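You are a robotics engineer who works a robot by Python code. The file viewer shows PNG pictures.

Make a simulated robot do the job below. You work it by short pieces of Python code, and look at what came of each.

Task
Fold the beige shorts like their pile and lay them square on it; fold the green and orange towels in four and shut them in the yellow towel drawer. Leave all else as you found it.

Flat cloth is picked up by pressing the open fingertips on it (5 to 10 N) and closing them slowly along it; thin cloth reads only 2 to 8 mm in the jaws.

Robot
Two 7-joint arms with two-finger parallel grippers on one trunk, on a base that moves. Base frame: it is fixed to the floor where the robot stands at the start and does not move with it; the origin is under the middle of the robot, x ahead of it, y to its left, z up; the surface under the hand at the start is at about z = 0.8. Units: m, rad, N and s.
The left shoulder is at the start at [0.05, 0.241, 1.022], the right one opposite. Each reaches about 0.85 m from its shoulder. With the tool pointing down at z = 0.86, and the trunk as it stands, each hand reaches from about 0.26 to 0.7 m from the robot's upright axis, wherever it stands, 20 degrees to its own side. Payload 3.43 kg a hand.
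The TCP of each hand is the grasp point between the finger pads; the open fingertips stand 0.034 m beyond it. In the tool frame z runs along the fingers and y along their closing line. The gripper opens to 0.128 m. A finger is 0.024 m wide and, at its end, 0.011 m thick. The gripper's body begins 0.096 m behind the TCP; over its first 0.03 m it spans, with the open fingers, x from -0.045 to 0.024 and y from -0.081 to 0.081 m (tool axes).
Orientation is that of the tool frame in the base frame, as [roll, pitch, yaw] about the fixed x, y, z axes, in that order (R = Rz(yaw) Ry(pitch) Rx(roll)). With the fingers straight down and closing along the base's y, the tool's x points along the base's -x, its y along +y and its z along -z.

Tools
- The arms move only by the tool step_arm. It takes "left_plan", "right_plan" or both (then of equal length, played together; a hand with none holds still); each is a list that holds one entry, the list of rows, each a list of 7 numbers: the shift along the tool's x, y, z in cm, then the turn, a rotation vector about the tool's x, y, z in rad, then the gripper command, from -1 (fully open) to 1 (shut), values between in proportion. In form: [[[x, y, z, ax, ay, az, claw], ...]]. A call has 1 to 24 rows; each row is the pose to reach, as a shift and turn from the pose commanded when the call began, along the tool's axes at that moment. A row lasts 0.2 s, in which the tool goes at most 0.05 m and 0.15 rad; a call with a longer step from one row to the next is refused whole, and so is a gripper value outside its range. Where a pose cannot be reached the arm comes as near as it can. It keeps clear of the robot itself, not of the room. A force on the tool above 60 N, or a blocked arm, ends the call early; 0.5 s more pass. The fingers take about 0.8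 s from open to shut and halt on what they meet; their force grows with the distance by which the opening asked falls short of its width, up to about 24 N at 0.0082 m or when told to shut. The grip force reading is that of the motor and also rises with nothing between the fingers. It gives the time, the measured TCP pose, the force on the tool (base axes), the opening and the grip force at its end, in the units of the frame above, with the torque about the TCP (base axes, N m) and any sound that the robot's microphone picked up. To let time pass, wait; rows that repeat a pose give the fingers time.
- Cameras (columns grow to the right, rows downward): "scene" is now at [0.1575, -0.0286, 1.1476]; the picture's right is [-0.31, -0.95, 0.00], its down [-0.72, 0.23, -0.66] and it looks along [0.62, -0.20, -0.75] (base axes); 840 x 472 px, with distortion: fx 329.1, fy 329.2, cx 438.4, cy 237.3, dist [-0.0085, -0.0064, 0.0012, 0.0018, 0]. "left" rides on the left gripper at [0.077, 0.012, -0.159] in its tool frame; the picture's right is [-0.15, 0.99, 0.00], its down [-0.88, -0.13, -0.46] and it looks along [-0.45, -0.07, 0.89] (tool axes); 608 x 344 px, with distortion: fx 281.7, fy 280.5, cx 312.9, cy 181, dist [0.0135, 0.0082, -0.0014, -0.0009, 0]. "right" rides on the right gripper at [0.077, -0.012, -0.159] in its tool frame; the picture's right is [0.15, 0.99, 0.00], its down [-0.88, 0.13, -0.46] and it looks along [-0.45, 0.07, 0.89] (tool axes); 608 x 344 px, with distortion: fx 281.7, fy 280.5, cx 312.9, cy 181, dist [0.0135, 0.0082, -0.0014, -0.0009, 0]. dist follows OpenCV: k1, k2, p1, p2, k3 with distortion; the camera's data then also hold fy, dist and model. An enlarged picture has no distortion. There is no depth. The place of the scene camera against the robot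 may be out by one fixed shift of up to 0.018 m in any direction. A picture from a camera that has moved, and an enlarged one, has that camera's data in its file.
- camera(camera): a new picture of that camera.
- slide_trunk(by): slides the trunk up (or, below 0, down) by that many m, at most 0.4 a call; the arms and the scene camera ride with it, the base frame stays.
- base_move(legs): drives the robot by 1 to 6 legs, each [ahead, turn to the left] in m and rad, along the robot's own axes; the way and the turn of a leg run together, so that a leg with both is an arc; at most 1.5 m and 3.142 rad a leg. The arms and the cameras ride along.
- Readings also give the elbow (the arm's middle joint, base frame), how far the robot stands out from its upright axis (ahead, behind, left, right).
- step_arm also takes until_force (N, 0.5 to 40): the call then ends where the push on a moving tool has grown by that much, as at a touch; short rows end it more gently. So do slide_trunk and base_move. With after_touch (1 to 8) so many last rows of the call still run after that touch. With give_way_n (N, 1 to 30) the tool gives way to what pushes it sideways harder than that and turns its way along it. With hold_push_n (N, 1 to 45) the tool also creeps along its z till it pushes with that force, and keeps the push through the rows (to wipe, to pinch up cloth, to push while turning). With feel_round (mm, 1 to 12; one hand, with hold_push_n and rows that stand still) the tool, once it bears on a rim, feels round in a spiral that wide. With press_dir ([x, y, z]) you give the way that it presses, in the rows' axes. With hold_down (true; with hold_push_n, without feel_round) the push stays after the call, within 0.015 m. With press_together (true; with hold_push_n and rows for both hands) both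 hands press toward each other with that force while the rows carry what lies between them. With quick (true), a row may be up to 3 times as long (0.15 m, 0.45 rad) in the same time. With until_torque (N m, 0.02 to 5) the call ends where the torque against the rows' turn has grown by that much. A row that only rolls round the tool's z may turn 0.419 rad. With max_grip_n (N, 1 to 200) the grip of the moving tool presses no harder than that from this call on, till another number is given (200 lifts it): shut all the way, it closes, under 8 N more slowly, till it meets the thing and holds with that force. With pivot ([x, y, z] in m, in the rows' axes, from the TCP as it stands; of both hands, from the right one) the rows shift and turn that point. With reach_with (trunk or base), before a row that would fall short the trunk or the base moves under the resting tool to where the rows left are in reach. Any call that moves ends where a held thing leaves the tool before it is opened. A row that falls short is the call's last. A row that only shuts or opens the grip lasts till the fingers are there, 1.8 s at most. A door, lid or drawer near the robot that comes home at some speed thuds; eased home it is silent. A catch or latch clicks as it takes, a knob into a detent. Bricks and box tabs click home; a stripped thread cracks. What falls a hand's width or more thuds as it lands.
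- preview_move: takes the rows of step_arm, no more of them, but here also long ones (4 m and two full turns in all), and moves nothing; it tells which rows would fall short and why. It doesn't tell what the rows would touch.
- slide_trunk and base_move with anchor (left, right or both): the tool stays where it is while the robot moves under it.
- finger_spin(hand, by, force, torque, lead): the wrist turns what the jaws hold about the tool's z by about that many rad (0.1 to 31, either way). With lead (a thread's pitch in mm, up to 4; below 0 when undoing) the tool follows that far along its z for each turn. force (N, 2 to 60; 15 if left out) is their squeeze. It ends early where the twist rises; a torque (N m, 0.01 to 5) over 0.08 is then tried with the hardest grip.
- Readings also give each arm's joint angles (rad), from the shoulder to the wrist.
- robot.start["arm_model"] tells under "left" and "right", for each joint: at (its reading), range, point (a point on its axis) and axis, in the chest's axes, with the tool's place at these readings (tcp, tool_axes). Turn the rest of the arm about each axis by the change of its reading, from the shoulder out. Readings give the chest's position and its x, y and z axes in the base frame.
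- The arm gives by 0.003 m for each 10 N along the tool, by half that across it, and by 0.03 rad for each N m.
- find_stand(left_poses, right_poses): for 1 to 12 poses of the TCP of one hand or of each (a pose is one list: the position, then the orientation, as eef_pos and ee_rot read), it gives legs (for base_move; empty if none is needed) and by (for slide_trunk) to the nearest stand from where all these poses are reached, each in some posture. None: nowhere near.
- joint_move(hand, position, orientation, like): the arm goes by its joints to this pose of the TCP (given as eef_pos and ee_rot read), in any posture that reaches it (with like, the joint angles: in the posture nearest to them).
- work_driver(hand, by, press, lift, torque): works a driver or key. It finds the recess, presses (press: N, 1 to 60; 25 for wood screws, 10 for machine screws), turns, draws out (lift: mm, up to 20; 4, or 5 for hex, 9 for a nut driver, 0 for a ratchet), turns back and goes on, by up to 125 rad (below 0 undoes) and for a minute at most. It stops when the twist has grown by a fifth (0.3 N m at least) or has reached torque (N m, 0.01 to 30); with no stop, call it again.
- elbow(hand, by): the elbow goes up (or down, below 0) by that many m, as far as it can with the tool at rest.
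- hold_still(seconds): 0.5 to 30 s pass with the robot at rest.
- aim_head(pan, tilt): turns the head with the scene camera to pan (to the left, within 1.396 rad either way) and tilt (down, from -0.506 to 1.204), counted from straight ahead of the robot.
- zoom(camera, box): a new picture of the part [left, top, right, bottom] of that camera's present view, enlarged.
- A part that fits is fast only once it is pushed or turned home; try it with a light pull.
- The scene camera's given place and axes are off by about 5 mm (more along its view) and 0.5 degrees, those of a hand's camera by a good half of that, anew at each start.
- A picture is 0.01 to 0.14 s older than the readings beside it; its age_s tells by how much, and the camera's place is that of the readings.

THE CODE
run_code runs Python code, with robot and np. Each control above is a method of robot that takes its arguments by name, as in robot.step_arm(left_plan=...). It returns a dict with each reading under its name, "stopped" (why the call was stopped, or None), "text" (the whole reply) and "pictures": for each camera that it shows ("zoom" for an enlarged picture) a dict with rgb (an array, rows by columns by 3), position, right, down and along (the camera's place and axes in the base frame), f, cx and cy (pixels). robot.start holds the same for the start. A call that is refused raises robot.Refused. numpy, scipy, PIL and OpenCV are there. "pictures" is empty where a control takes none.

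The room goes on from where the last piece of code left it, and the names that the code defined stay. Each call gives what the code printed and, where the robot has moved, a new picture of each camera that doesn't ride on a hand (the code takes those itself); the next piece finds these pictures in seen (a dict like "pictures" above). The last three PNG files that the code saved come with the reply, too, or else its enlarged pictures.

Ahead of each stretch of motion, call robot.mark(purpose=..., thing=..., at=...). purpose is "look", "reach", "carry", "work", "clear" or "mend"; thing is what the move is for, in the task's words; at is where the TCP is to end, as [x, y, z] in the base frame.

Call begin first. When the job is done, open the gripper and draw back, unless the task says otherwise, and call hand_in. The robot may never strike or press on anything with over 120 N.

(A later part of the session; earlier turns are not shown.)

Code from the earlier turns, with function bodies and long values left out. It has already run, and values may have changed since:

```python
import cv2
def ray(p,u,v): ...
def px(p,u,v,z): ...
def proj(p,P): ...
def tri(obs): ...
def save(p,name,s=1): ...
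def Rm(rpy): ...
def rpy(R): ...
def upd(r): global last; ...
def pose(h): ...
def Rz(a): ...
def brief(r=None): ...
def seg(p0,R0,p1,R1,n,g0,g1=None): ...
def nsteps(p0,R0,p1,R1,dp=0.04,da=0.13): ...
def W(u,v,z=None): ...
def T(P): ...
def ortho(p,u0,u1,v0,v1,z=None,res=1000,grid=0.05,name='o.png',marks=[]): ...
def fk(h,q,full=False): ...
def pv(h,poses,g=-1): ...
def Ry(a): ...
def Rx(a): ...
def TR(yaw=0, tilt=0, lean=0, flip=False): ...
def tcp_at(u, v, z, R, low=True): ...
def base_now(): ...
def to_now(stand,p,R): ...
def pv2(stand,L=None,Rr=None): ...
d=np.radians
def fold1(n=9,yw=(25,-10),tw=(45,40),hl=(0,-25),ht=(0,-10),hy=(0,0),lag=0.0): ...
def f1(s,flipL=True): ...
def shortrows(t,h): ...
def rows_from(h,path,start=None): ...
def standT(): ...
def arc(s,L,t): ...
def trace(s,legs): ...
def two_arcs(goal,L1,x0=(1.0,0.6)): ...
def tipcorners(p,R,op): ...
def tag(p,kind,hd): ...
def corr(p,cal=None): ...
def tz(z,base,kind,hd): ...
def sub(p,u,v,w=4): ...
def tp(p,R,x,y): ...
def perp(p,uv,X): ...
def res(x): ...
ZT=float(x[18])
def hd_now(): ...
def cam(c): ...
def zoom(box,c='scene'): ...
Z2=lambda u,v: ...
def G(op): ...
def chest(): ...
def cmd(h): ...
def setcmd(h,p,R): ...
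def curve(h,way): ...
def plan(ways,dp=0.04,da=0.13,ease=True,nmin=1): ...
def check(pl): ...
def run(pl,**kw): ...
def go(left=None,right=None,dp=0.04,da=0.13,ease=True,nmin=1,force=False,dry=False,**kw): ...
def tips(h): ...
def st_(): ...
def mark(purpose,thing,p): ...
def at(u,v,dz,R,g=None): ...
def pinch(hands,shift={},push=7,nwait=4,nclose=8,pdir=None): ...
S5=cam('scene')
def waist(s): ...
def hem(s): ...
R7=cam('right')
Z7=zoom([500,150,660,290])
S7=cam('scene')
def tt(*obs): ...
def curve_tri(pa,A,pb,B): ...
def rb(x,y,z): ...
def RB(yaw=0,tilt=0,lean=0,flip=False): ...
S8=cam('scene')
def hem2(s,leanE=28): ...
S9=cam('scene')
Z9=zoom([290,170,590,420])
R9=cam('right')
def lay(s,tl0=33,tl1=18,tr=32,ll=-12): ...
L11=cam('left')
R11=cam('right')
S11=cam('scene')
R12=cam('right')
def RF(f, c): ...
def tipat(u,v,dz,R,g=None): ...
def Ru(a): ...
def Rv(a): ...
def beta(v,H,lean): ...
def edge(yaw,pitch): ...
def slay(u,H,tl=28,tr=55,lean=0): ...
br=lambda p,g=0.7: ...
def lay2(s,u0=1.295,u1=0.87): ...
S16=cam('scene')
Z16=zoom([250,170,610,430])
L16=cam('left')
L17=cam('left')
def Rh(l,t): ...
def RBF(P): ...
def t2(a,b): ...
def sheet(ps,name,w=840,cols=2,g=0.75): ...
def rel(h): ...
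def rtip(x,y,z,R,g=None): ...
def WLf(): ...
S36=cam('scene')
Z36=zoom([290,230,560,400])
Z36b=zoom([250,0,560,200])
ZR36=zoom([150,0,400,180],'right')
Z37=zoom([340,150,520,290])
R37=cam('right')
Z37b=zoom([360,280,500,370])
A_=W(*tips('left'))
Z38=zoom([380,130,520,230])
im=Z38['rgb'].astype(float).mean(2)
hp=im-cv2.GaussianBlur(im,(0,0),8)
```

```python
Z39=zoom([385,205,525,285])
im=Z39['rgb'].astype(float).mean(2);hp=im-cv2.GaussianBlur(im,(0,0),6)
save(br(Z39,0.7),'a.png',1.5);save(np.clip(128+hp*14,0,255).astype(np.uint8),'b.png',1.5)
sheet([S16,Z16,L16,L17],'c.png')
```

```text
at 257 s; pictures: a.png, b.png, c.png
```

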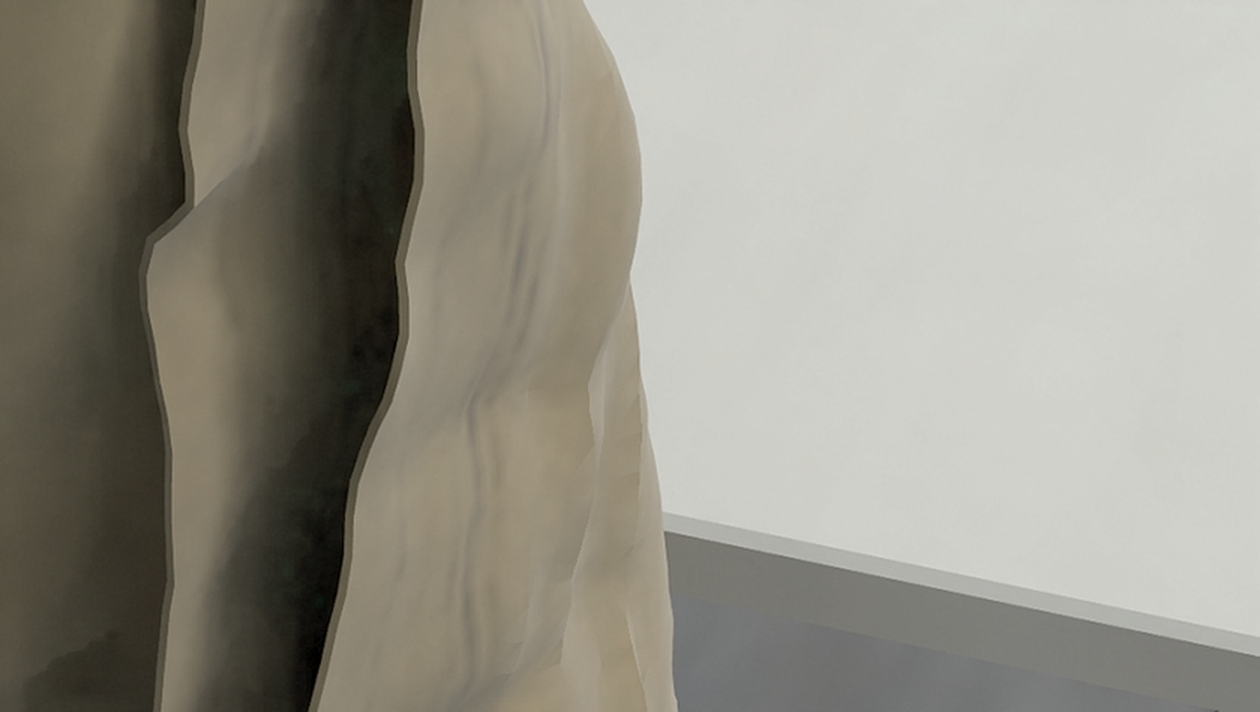

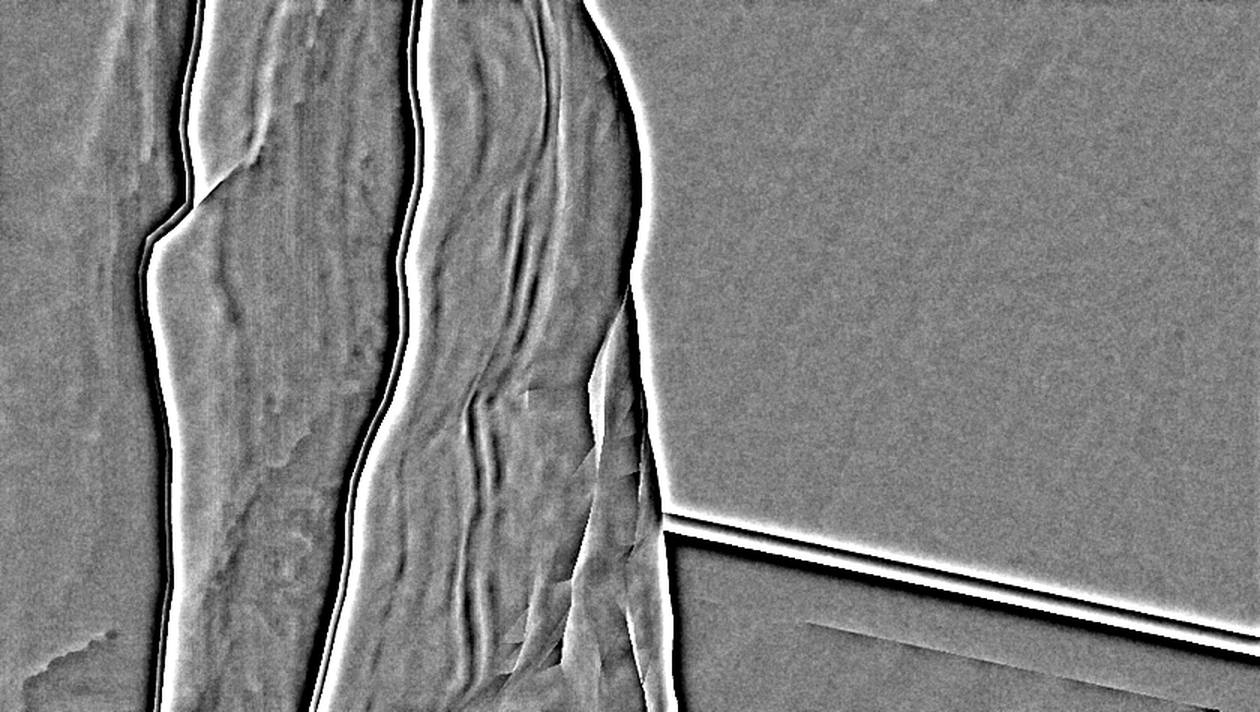

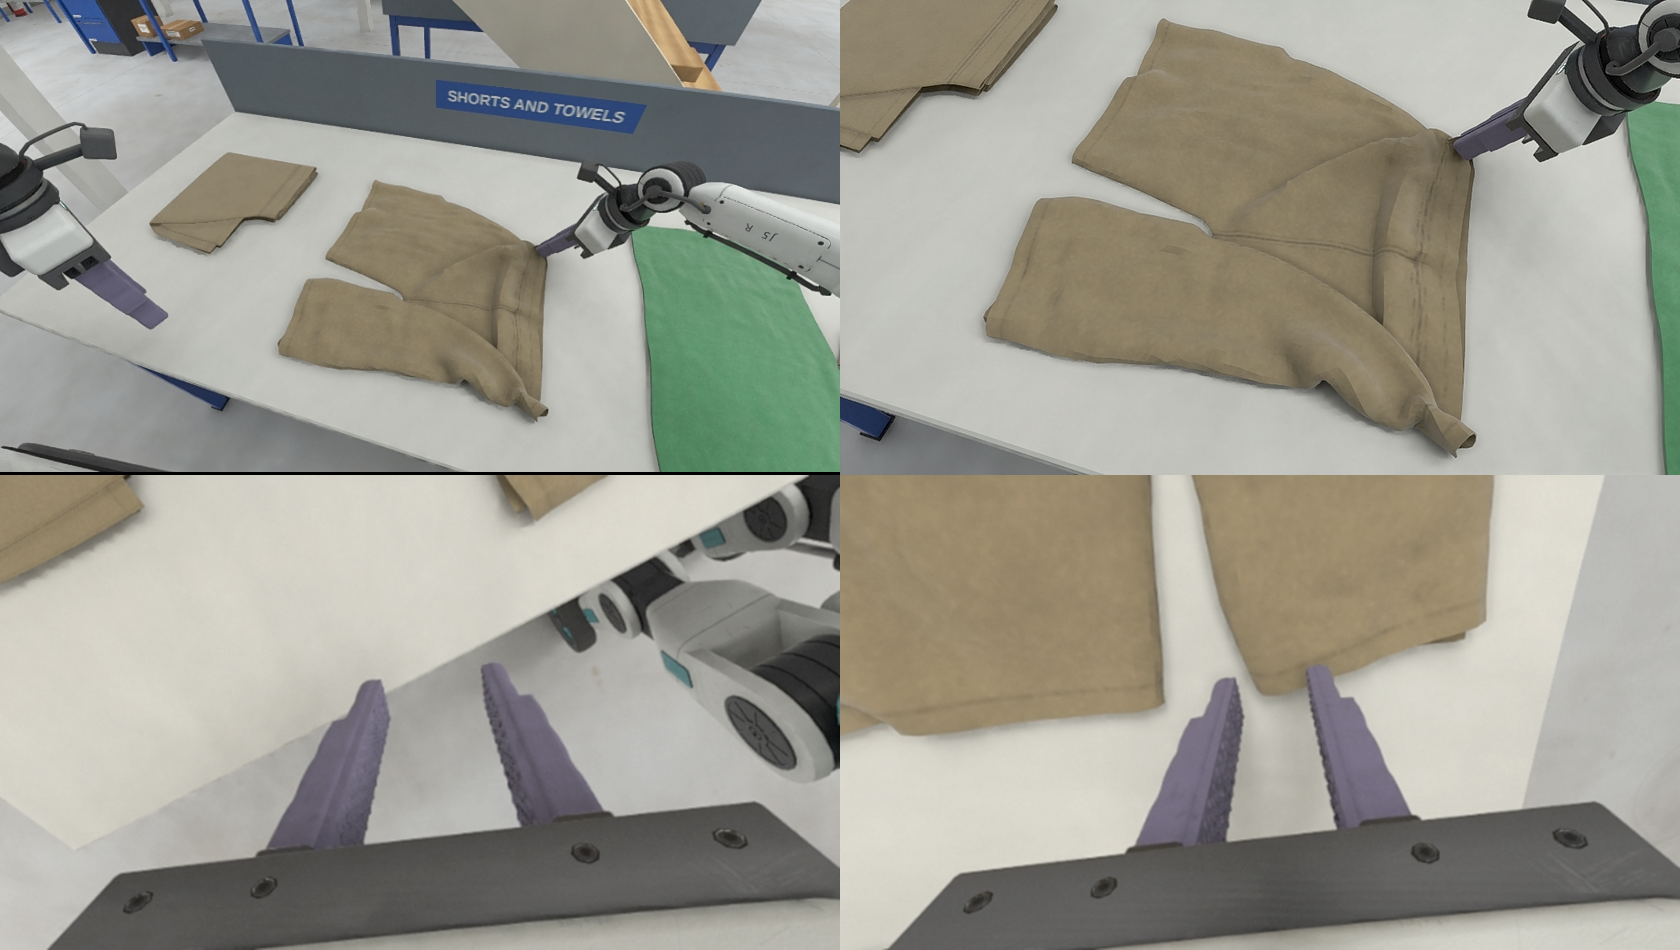

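```python
sheet([S5,S7,Z7,S8],'a.png');sheet([S9,Z9,S11,L11],'b.png');sheet([R11,R9,R12,R7],'c.png')
```

```text
at 257 s; pictures: a.png, b.png, c.png
```

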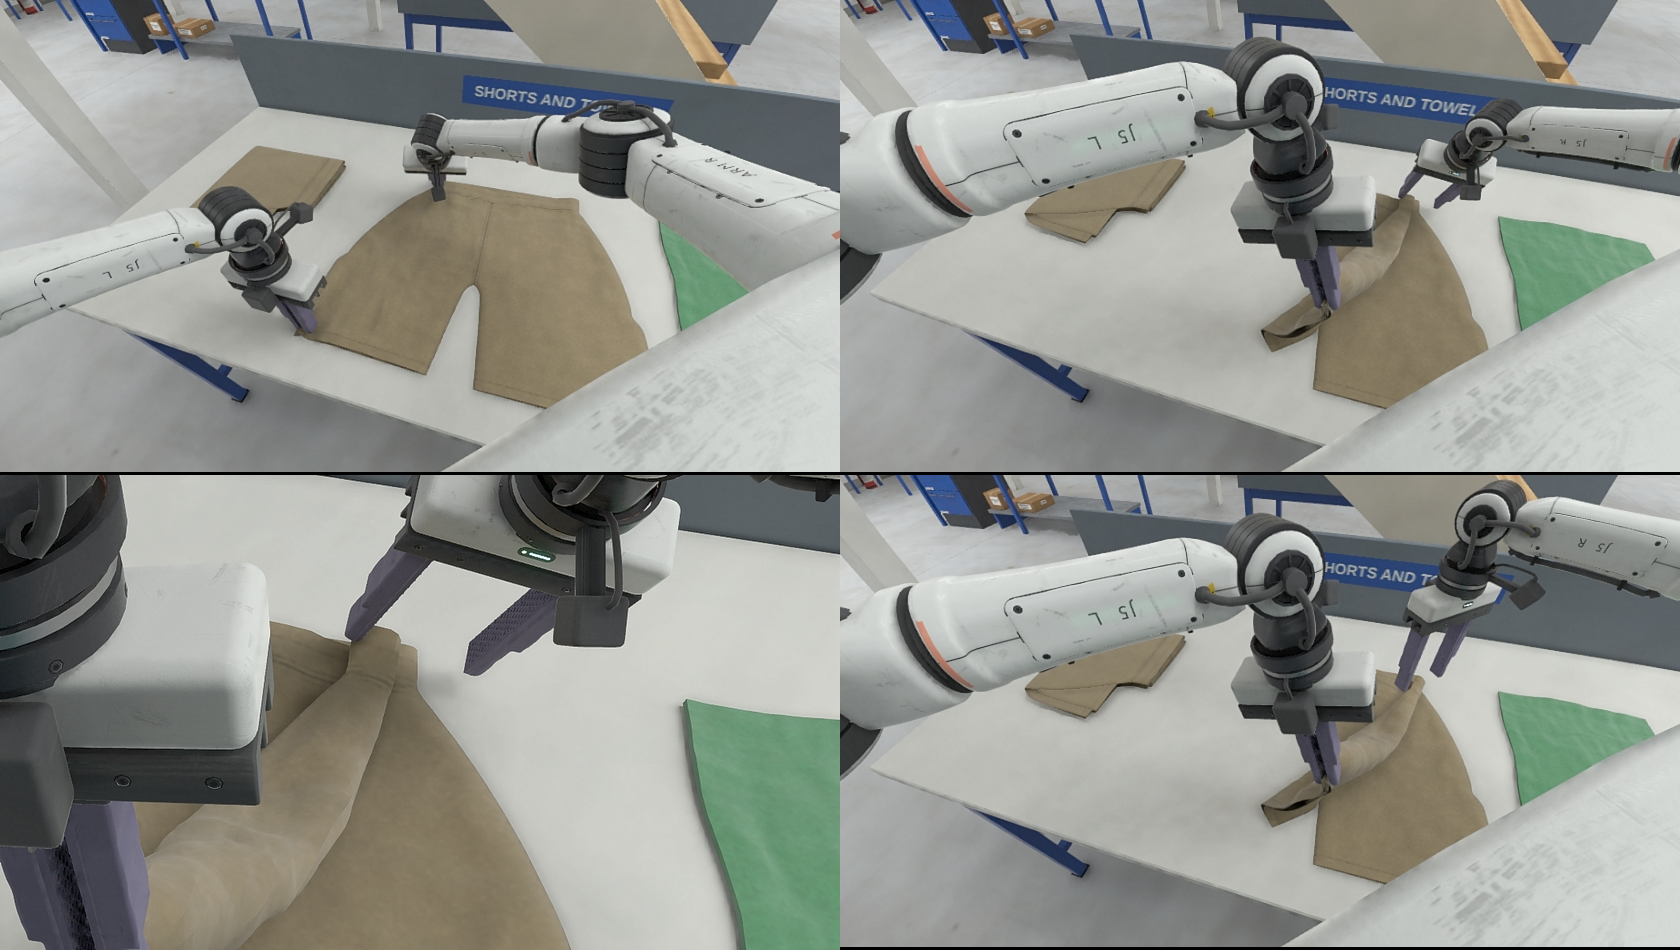

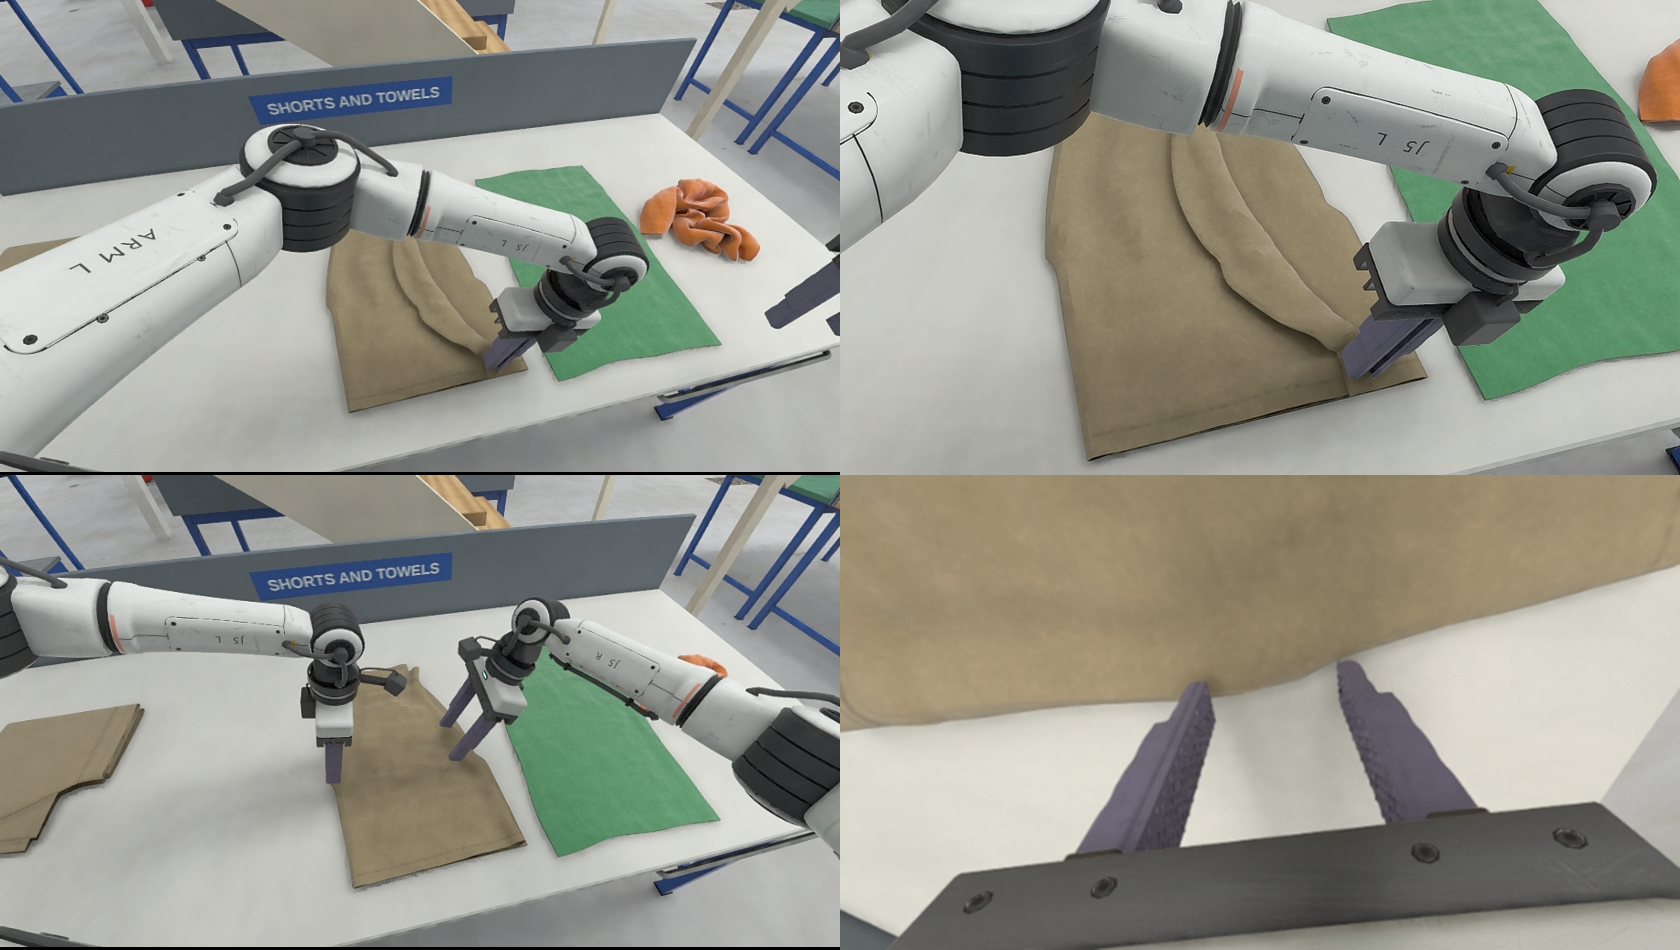

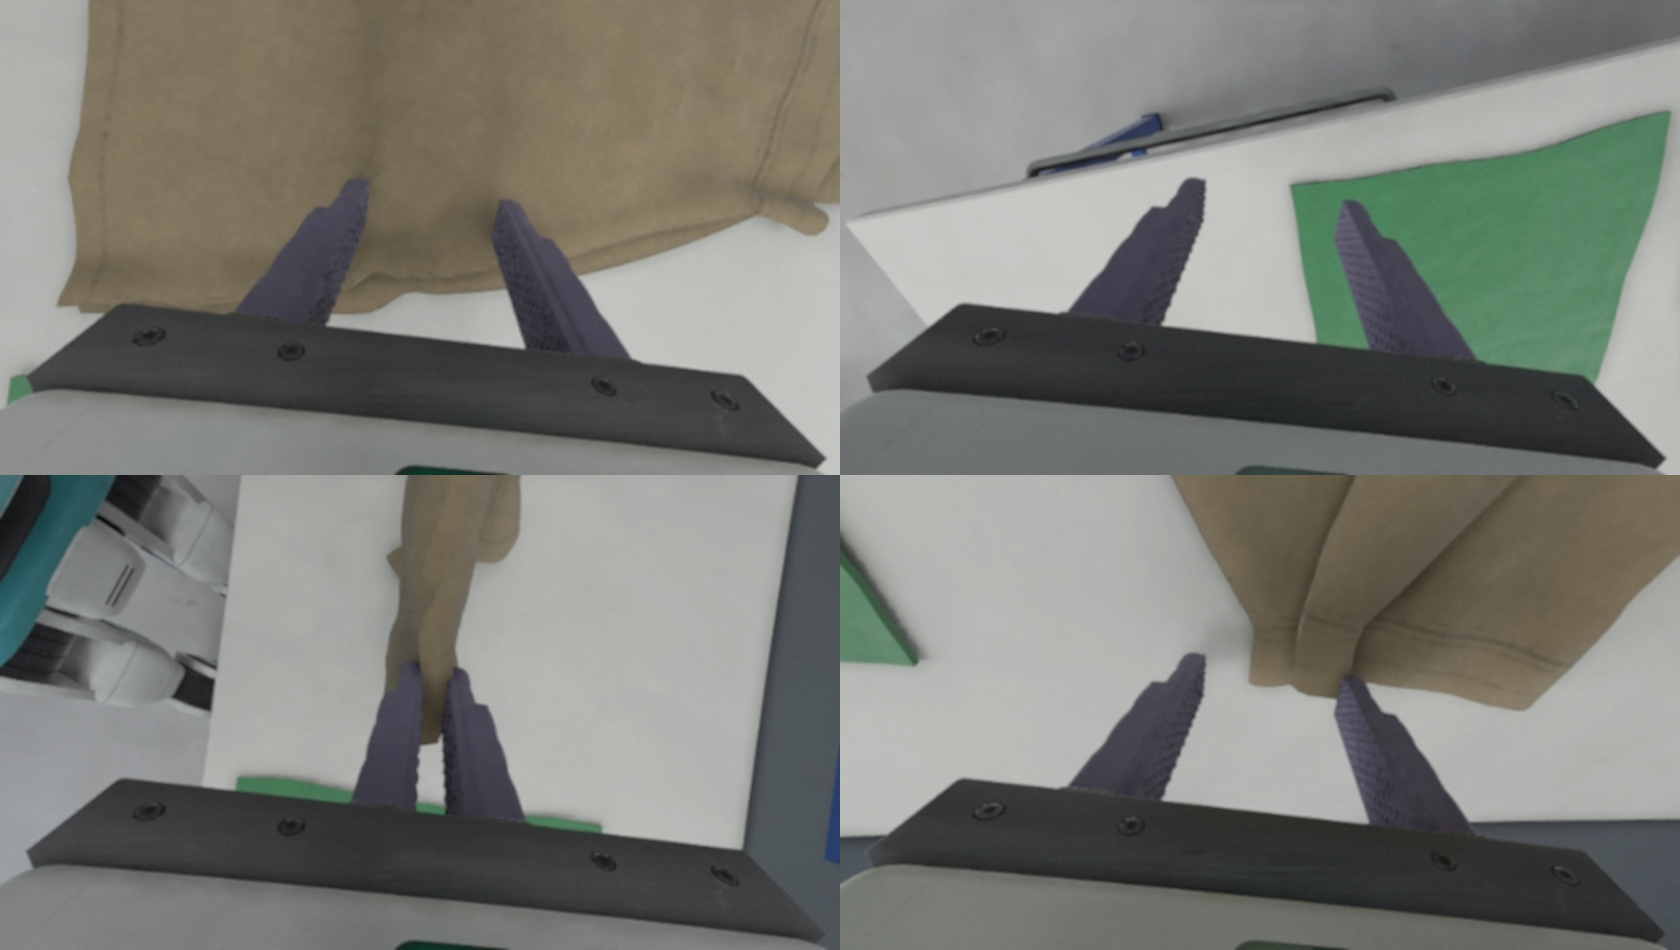

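```python
WL=[rtip(0.46,0.04,1.21,RB(d(-55),d(60),flip=True),1)]
WR=[rtip(0.30,-0.13,0.91,RB(d(55),d(90),flip=True),G(0.055))]
go(left=WL,right=WR,dry=True)
mark('mend','beige shorts',WR[-1][0])
r=go(left=WL,right=WR,dp=0.025,da=0.08)
st_()
```

```text
4 rows: every row is in reach
t 261.2 stand [ 0.9198 -0.5428  0.1084] chest z 1.2234
  left tip [ 1.0138 -0.0936  1.1991] F [1.1, -2.6, -2.3] open 0.0041 ff 23.7 q [1.182, 0.773, -0.625, 2.225, -1.758, 1.278, 0.335]
  right tip [ 0.8229 -0.2315  0.8975] F [-1.7, 4.0, -1.6] open 0.0544 ff 0.1 q [-0.759, 0.979, -0.248, 2.072, -0.031, 0.614, -2.69]
at 261 s; pictures: scene
```

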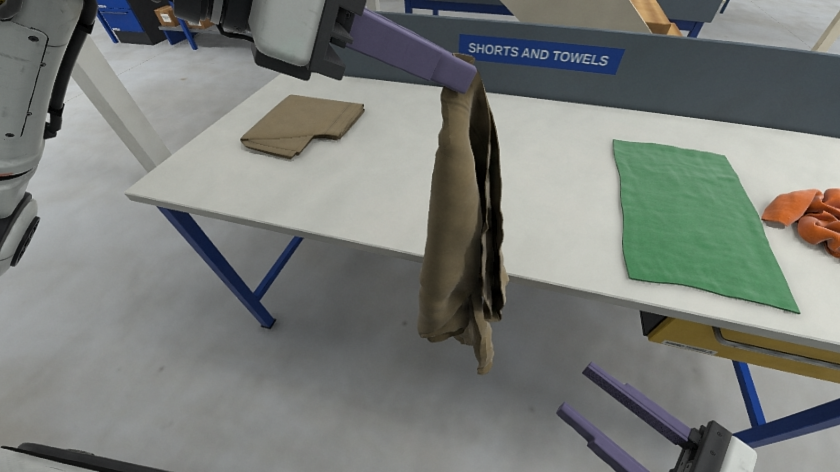

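```python
import time;time.sleep(1.5)
S40=cam('scene');R40=cam('right');Z40=zoom([400,250,640,400]);save(br(R40),'a.png',2);save(br(Z40,0.6),'b.png',1.5)
```

```text
at 264 s; pictures: a.png, b.png
```

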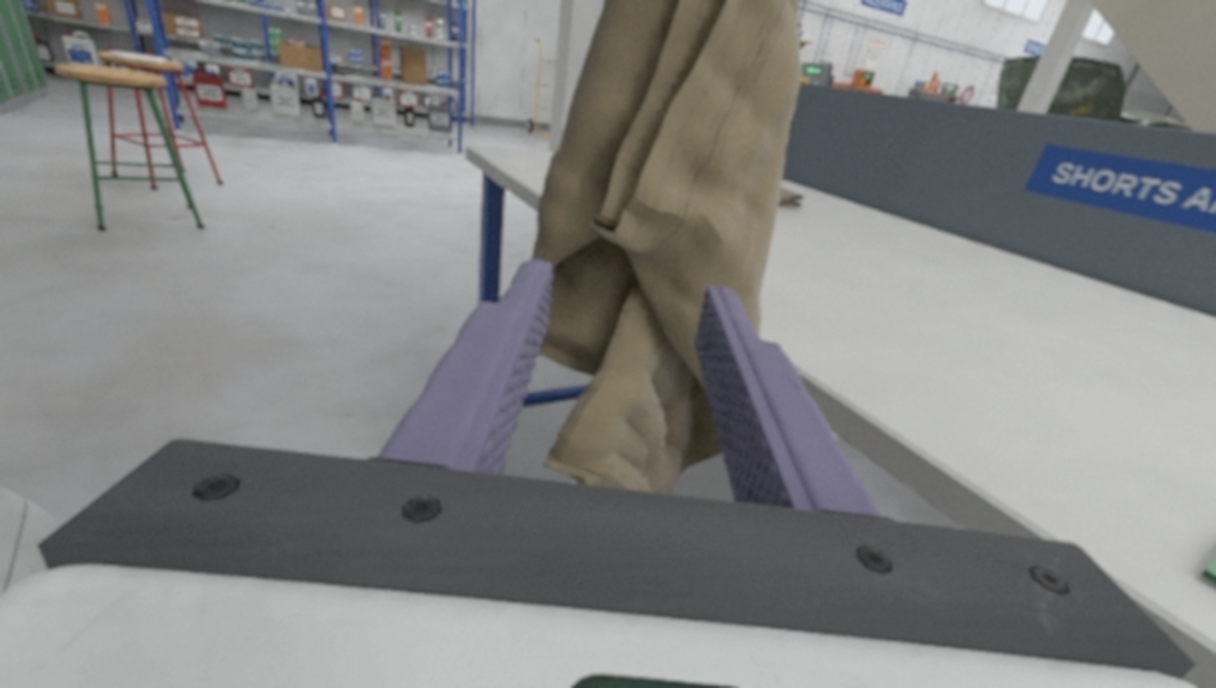

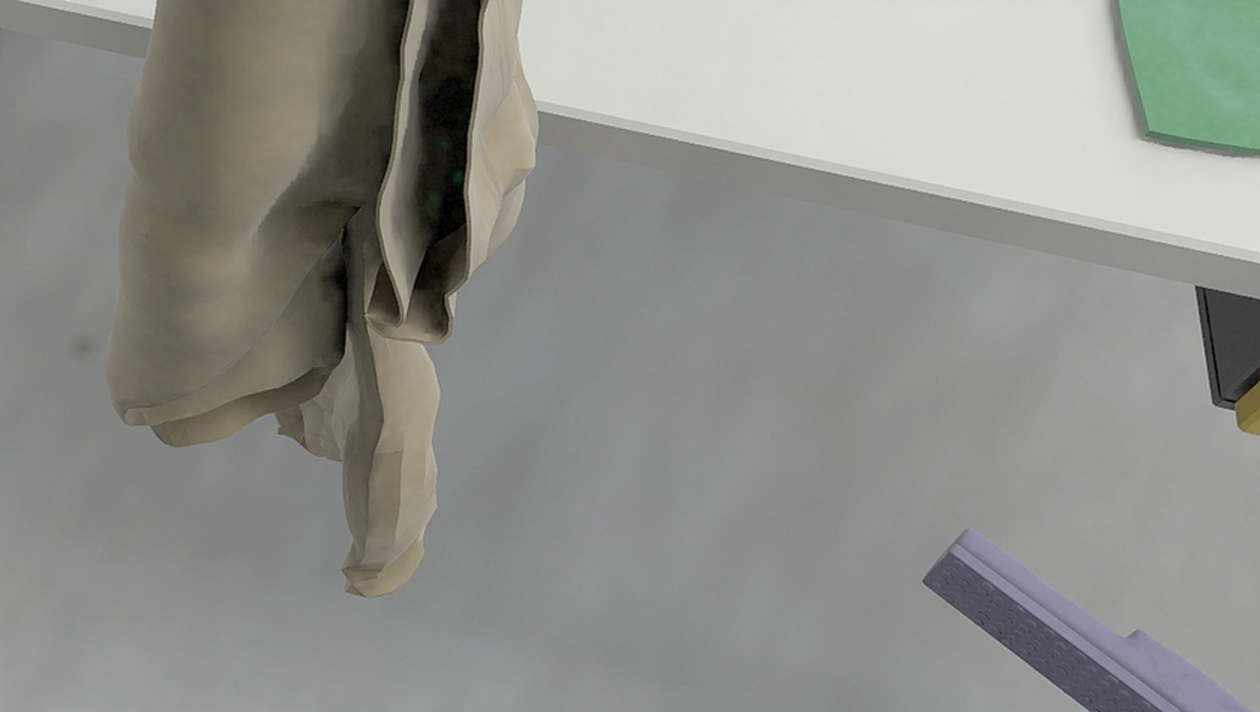

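```python
ZR40=zoom([240,0,440,150],'right');ZR40b=zoom([265,80,375,145],'right')
im=ZR40['rgb'].astype(float).mean(2);hp=im-cv2.GaussianBlur(im,(0,0),6)
save(br(ZR40),'a.png',2);save(np.clip(128+hp*14,0,255).astype(np.uint8),'b.png',2);save(br(ZR40b),'c.png',2)
```

```text
at 267 s; pictures: a.png, b.png, c.png
```

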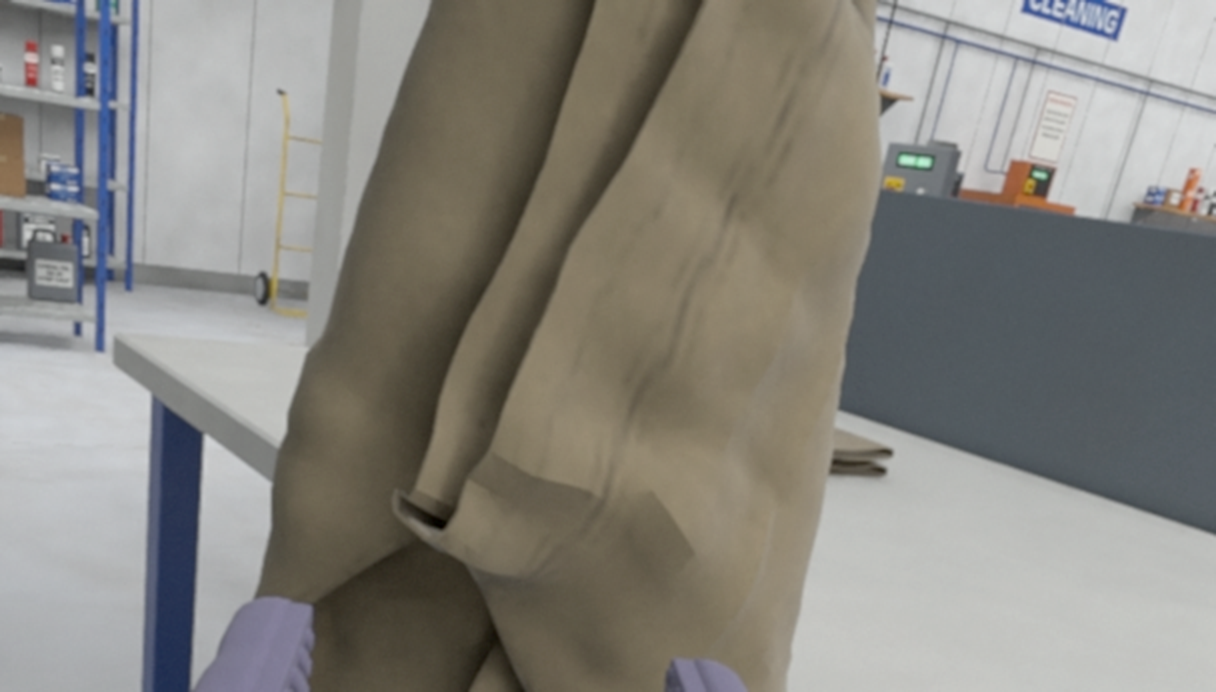

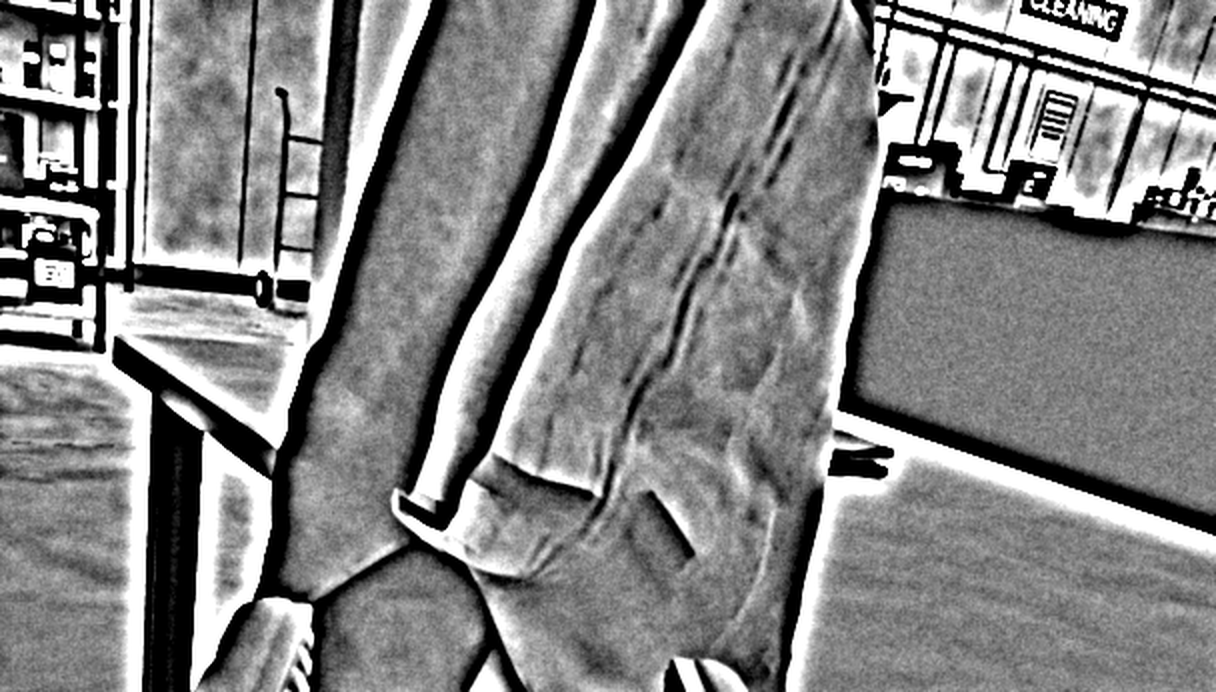

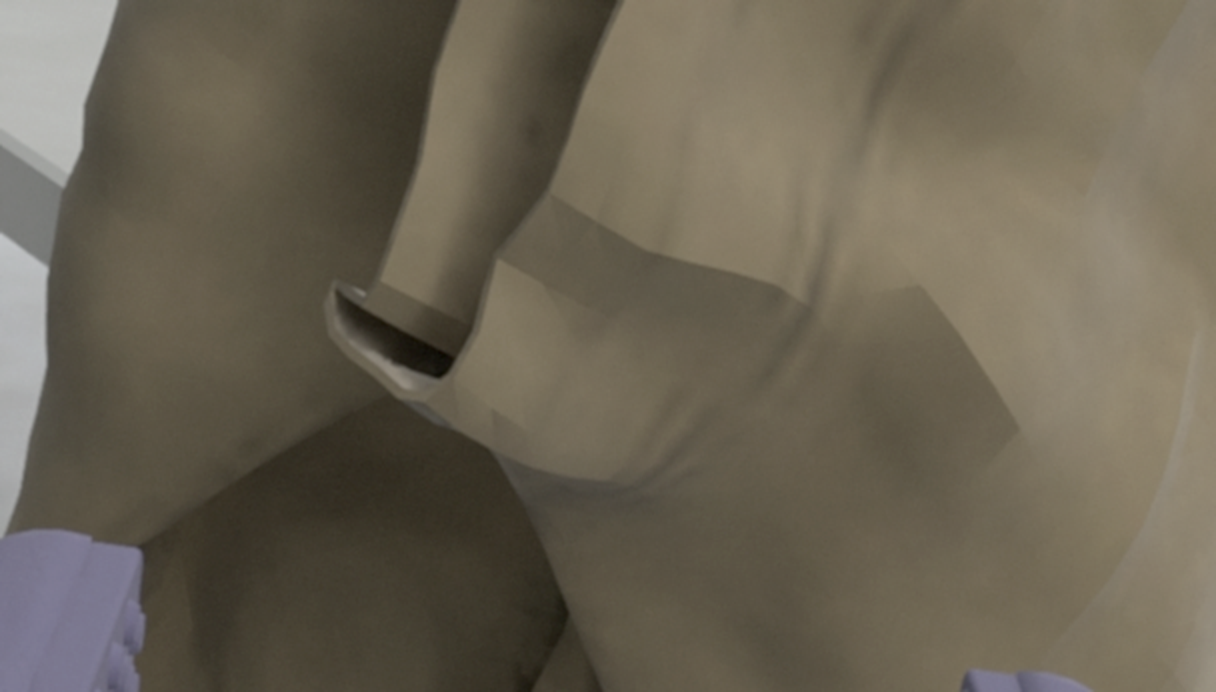

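```python
Z40b=zoom([440,270,540,340]);ZR40c=zoom([345,0,445,56],'right')
save(br(Z40b,0.6),'a.png',1.5);save(br(ZR40c),'b.png',2)
b1=tt((Z40,446/1.5,342/1.5),(ZR40b,425/2,400/2));b2=tt((Z40,368/1.5,316/1.5),(ZR40b,332/2,288/2));b3=tt((Z40,468/1.5,280/1.5),(ZR40b,552/2,195/2))
o,dv=ray(ZR40,840/2,5/2)
for s in [0.25,0.3,0.33,0.36]: q=T(o+dv*s);print(s,q,np.linalg.norm(q-b2),np.linalg.norm(q-tips('left')))
```

```text
[ 0.9548 -0.1673  0.0953] [0.0022 0.0022]
[ 0.9796 -0.168   0.1013] [0.0022 0.0022]
[ 0.9519 -0.1571  0.1192] [0.0014 0.0014]
0.25 [ 0.8475 -0.1695  1.0126] 0.17324917757825326 0.2610915912145044
0.3 [ 0.885  -0.1369  1.0183] 0.15428978272962482 0.22610074605671035
0.33 [ 0.9075 -0.1173  1.0218] 0.1499312267964319 0.20807014294724854
0.36 [ 0.93   -0.0978  1.0252] 0.1515038233267112 0.19304098374380496
at 267 s; pictures: a.png, b.png
```

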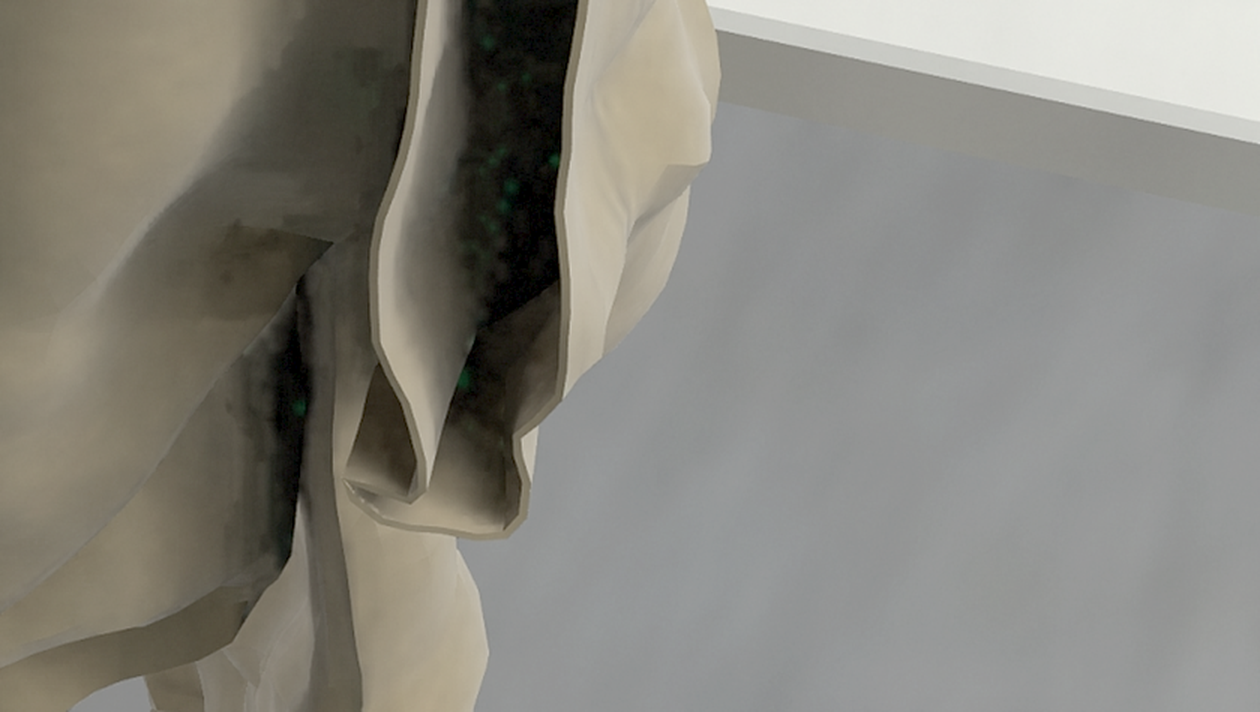

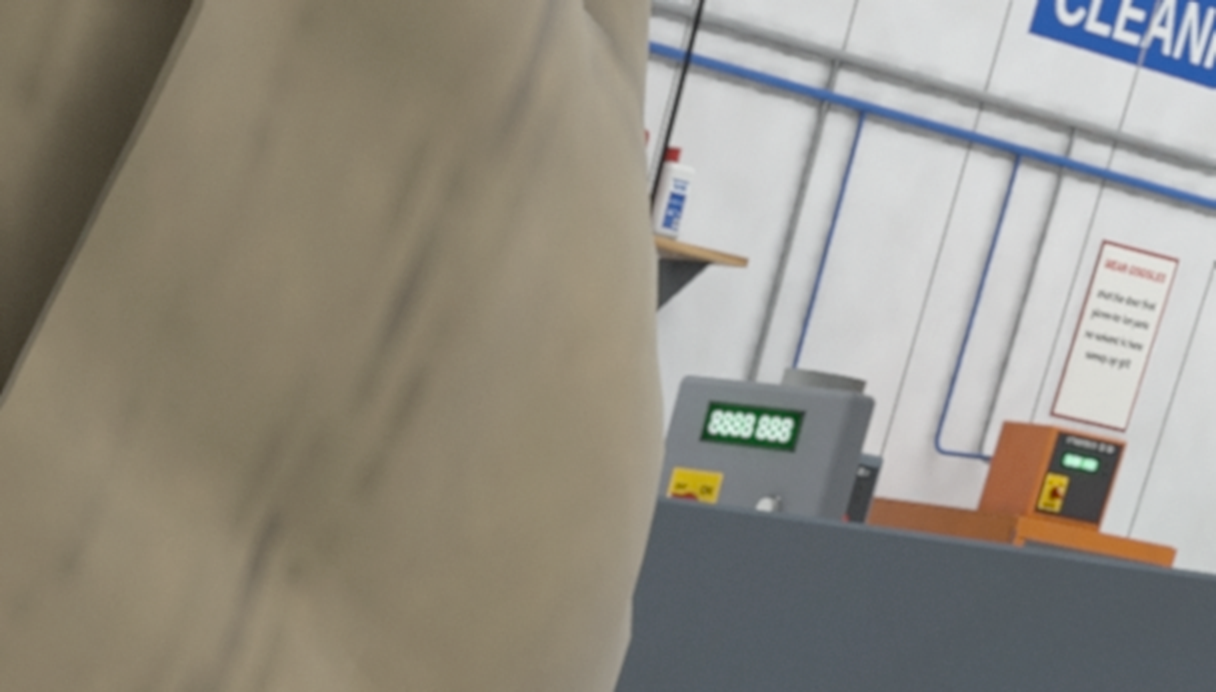

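```python
for (p,x,y) in [(ZR40,285/2,440/2),(ZR40,420/2,440/2),(ZR40,830/2,500/2)]:
    o,dv=ray(p,x,y);print([np.round(T(o+dv*s),3) for s in (0.36,0.42,0.48)])
for (x,y) in [(125,200),(250,200),(360,205)]:
    print([np.round(T(px(Z40,x/1.5,y/1.5,z)),3) for z in (0.93,0.90,0.87)])
Rb=TR(d(40),d(78),flip=True)
w1=tipat(0.968-0.06*np.sin(d(40)),-0.140-0.06*np.cos(d(40)),0.925-ZT,Rb,G(0.058));w2=tipat(0.968,-0.140,0.910-ZT,Rb,G(0.058))
go(right=[w1,w2],dry=True)
```

```text
[array([ 0.987, -0.2  ,  0.911]), array([ 1.041, -0.178,  0.898]), array([ 1.096, -0.156,  0.886])]
[array([ 0.973, -0.168,  0.915]), array([ 1.025, -0.141,  0.904]), array([ 1.077, -0.113,  0.892])]
[array([ 0.909, -0.081,  0.918]), array([ 0.951, -0.039,  0.907]), array([0.992, 0.003, 0.897])]
[array([ 1.057, -0.162,  0.93 ]), array([ 1.064, -0.145,  0.9  ]), array([ 1.072, -0.128,  0.87 ])]
[array([ 1.02 , -0.152,  0.93 ]), array([ 1.025, -0.135,  0.9  ]), array([ 1.03 , -0.117,  0.87 ])]
[array([ 0.987, -0.145,  0.93 ]), array([ 0.99 , -0.127,  0.9  ]), array([ 0.992, -0.109,  0.87 ])]
6 rows: every row is in reach
at 267 s; pictures: scene
```

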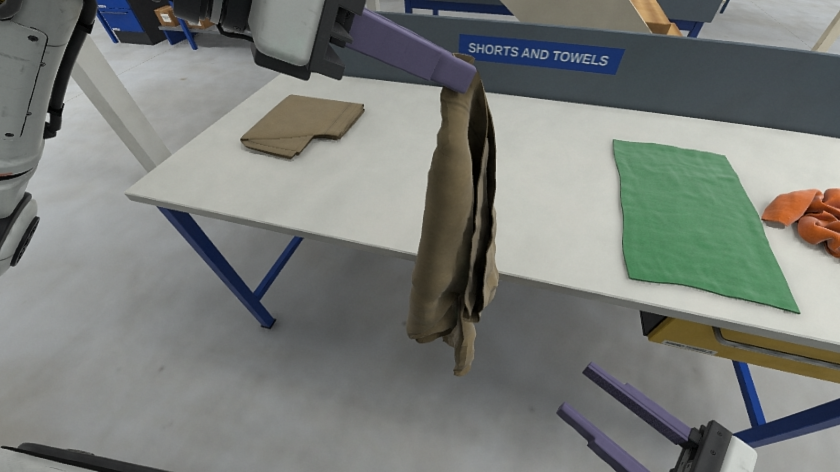

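```python
fr=[]
for i in range(8):
    p=cam('scene');fr.append(p);time.sleep(0.2)
ims=[br(p,0.6)[230:400,390:540] for p in fr]
save(np.hstack(ims),'a.png',1.4)
print([p.get('age_s') for p in fr])
```

```text
[0.039, 0.039, 0.039, 0.039, 0.039, 0.039, 0.039, 0.039]
at 267 s; pictures: a.png
```

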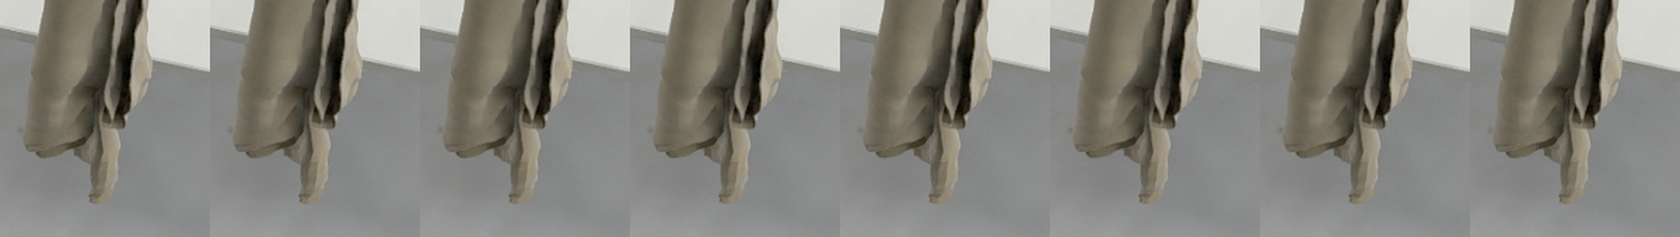

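```python
fr=[]
r=upd(robot.hold_still(seconds=2))
for i in range(8):
    p=cam('scene');fr.append(p);time.sleep(0.15)
ims=[br(p,0.6)[230:400,390:540] for p in fr]
save(np.hstack(ims),'a.png',1.4)
time.sleep(3.5)
Z41=zoom([425,270,525,340]);ZR41=zoom([255,80,365,145],'right');save(br(Z41,0.6),'b.png',1.5);save(br(ZR41),'c.png',2)
```

```text
at 269 s; pictures: scene, a.png, b.png, c.png
```

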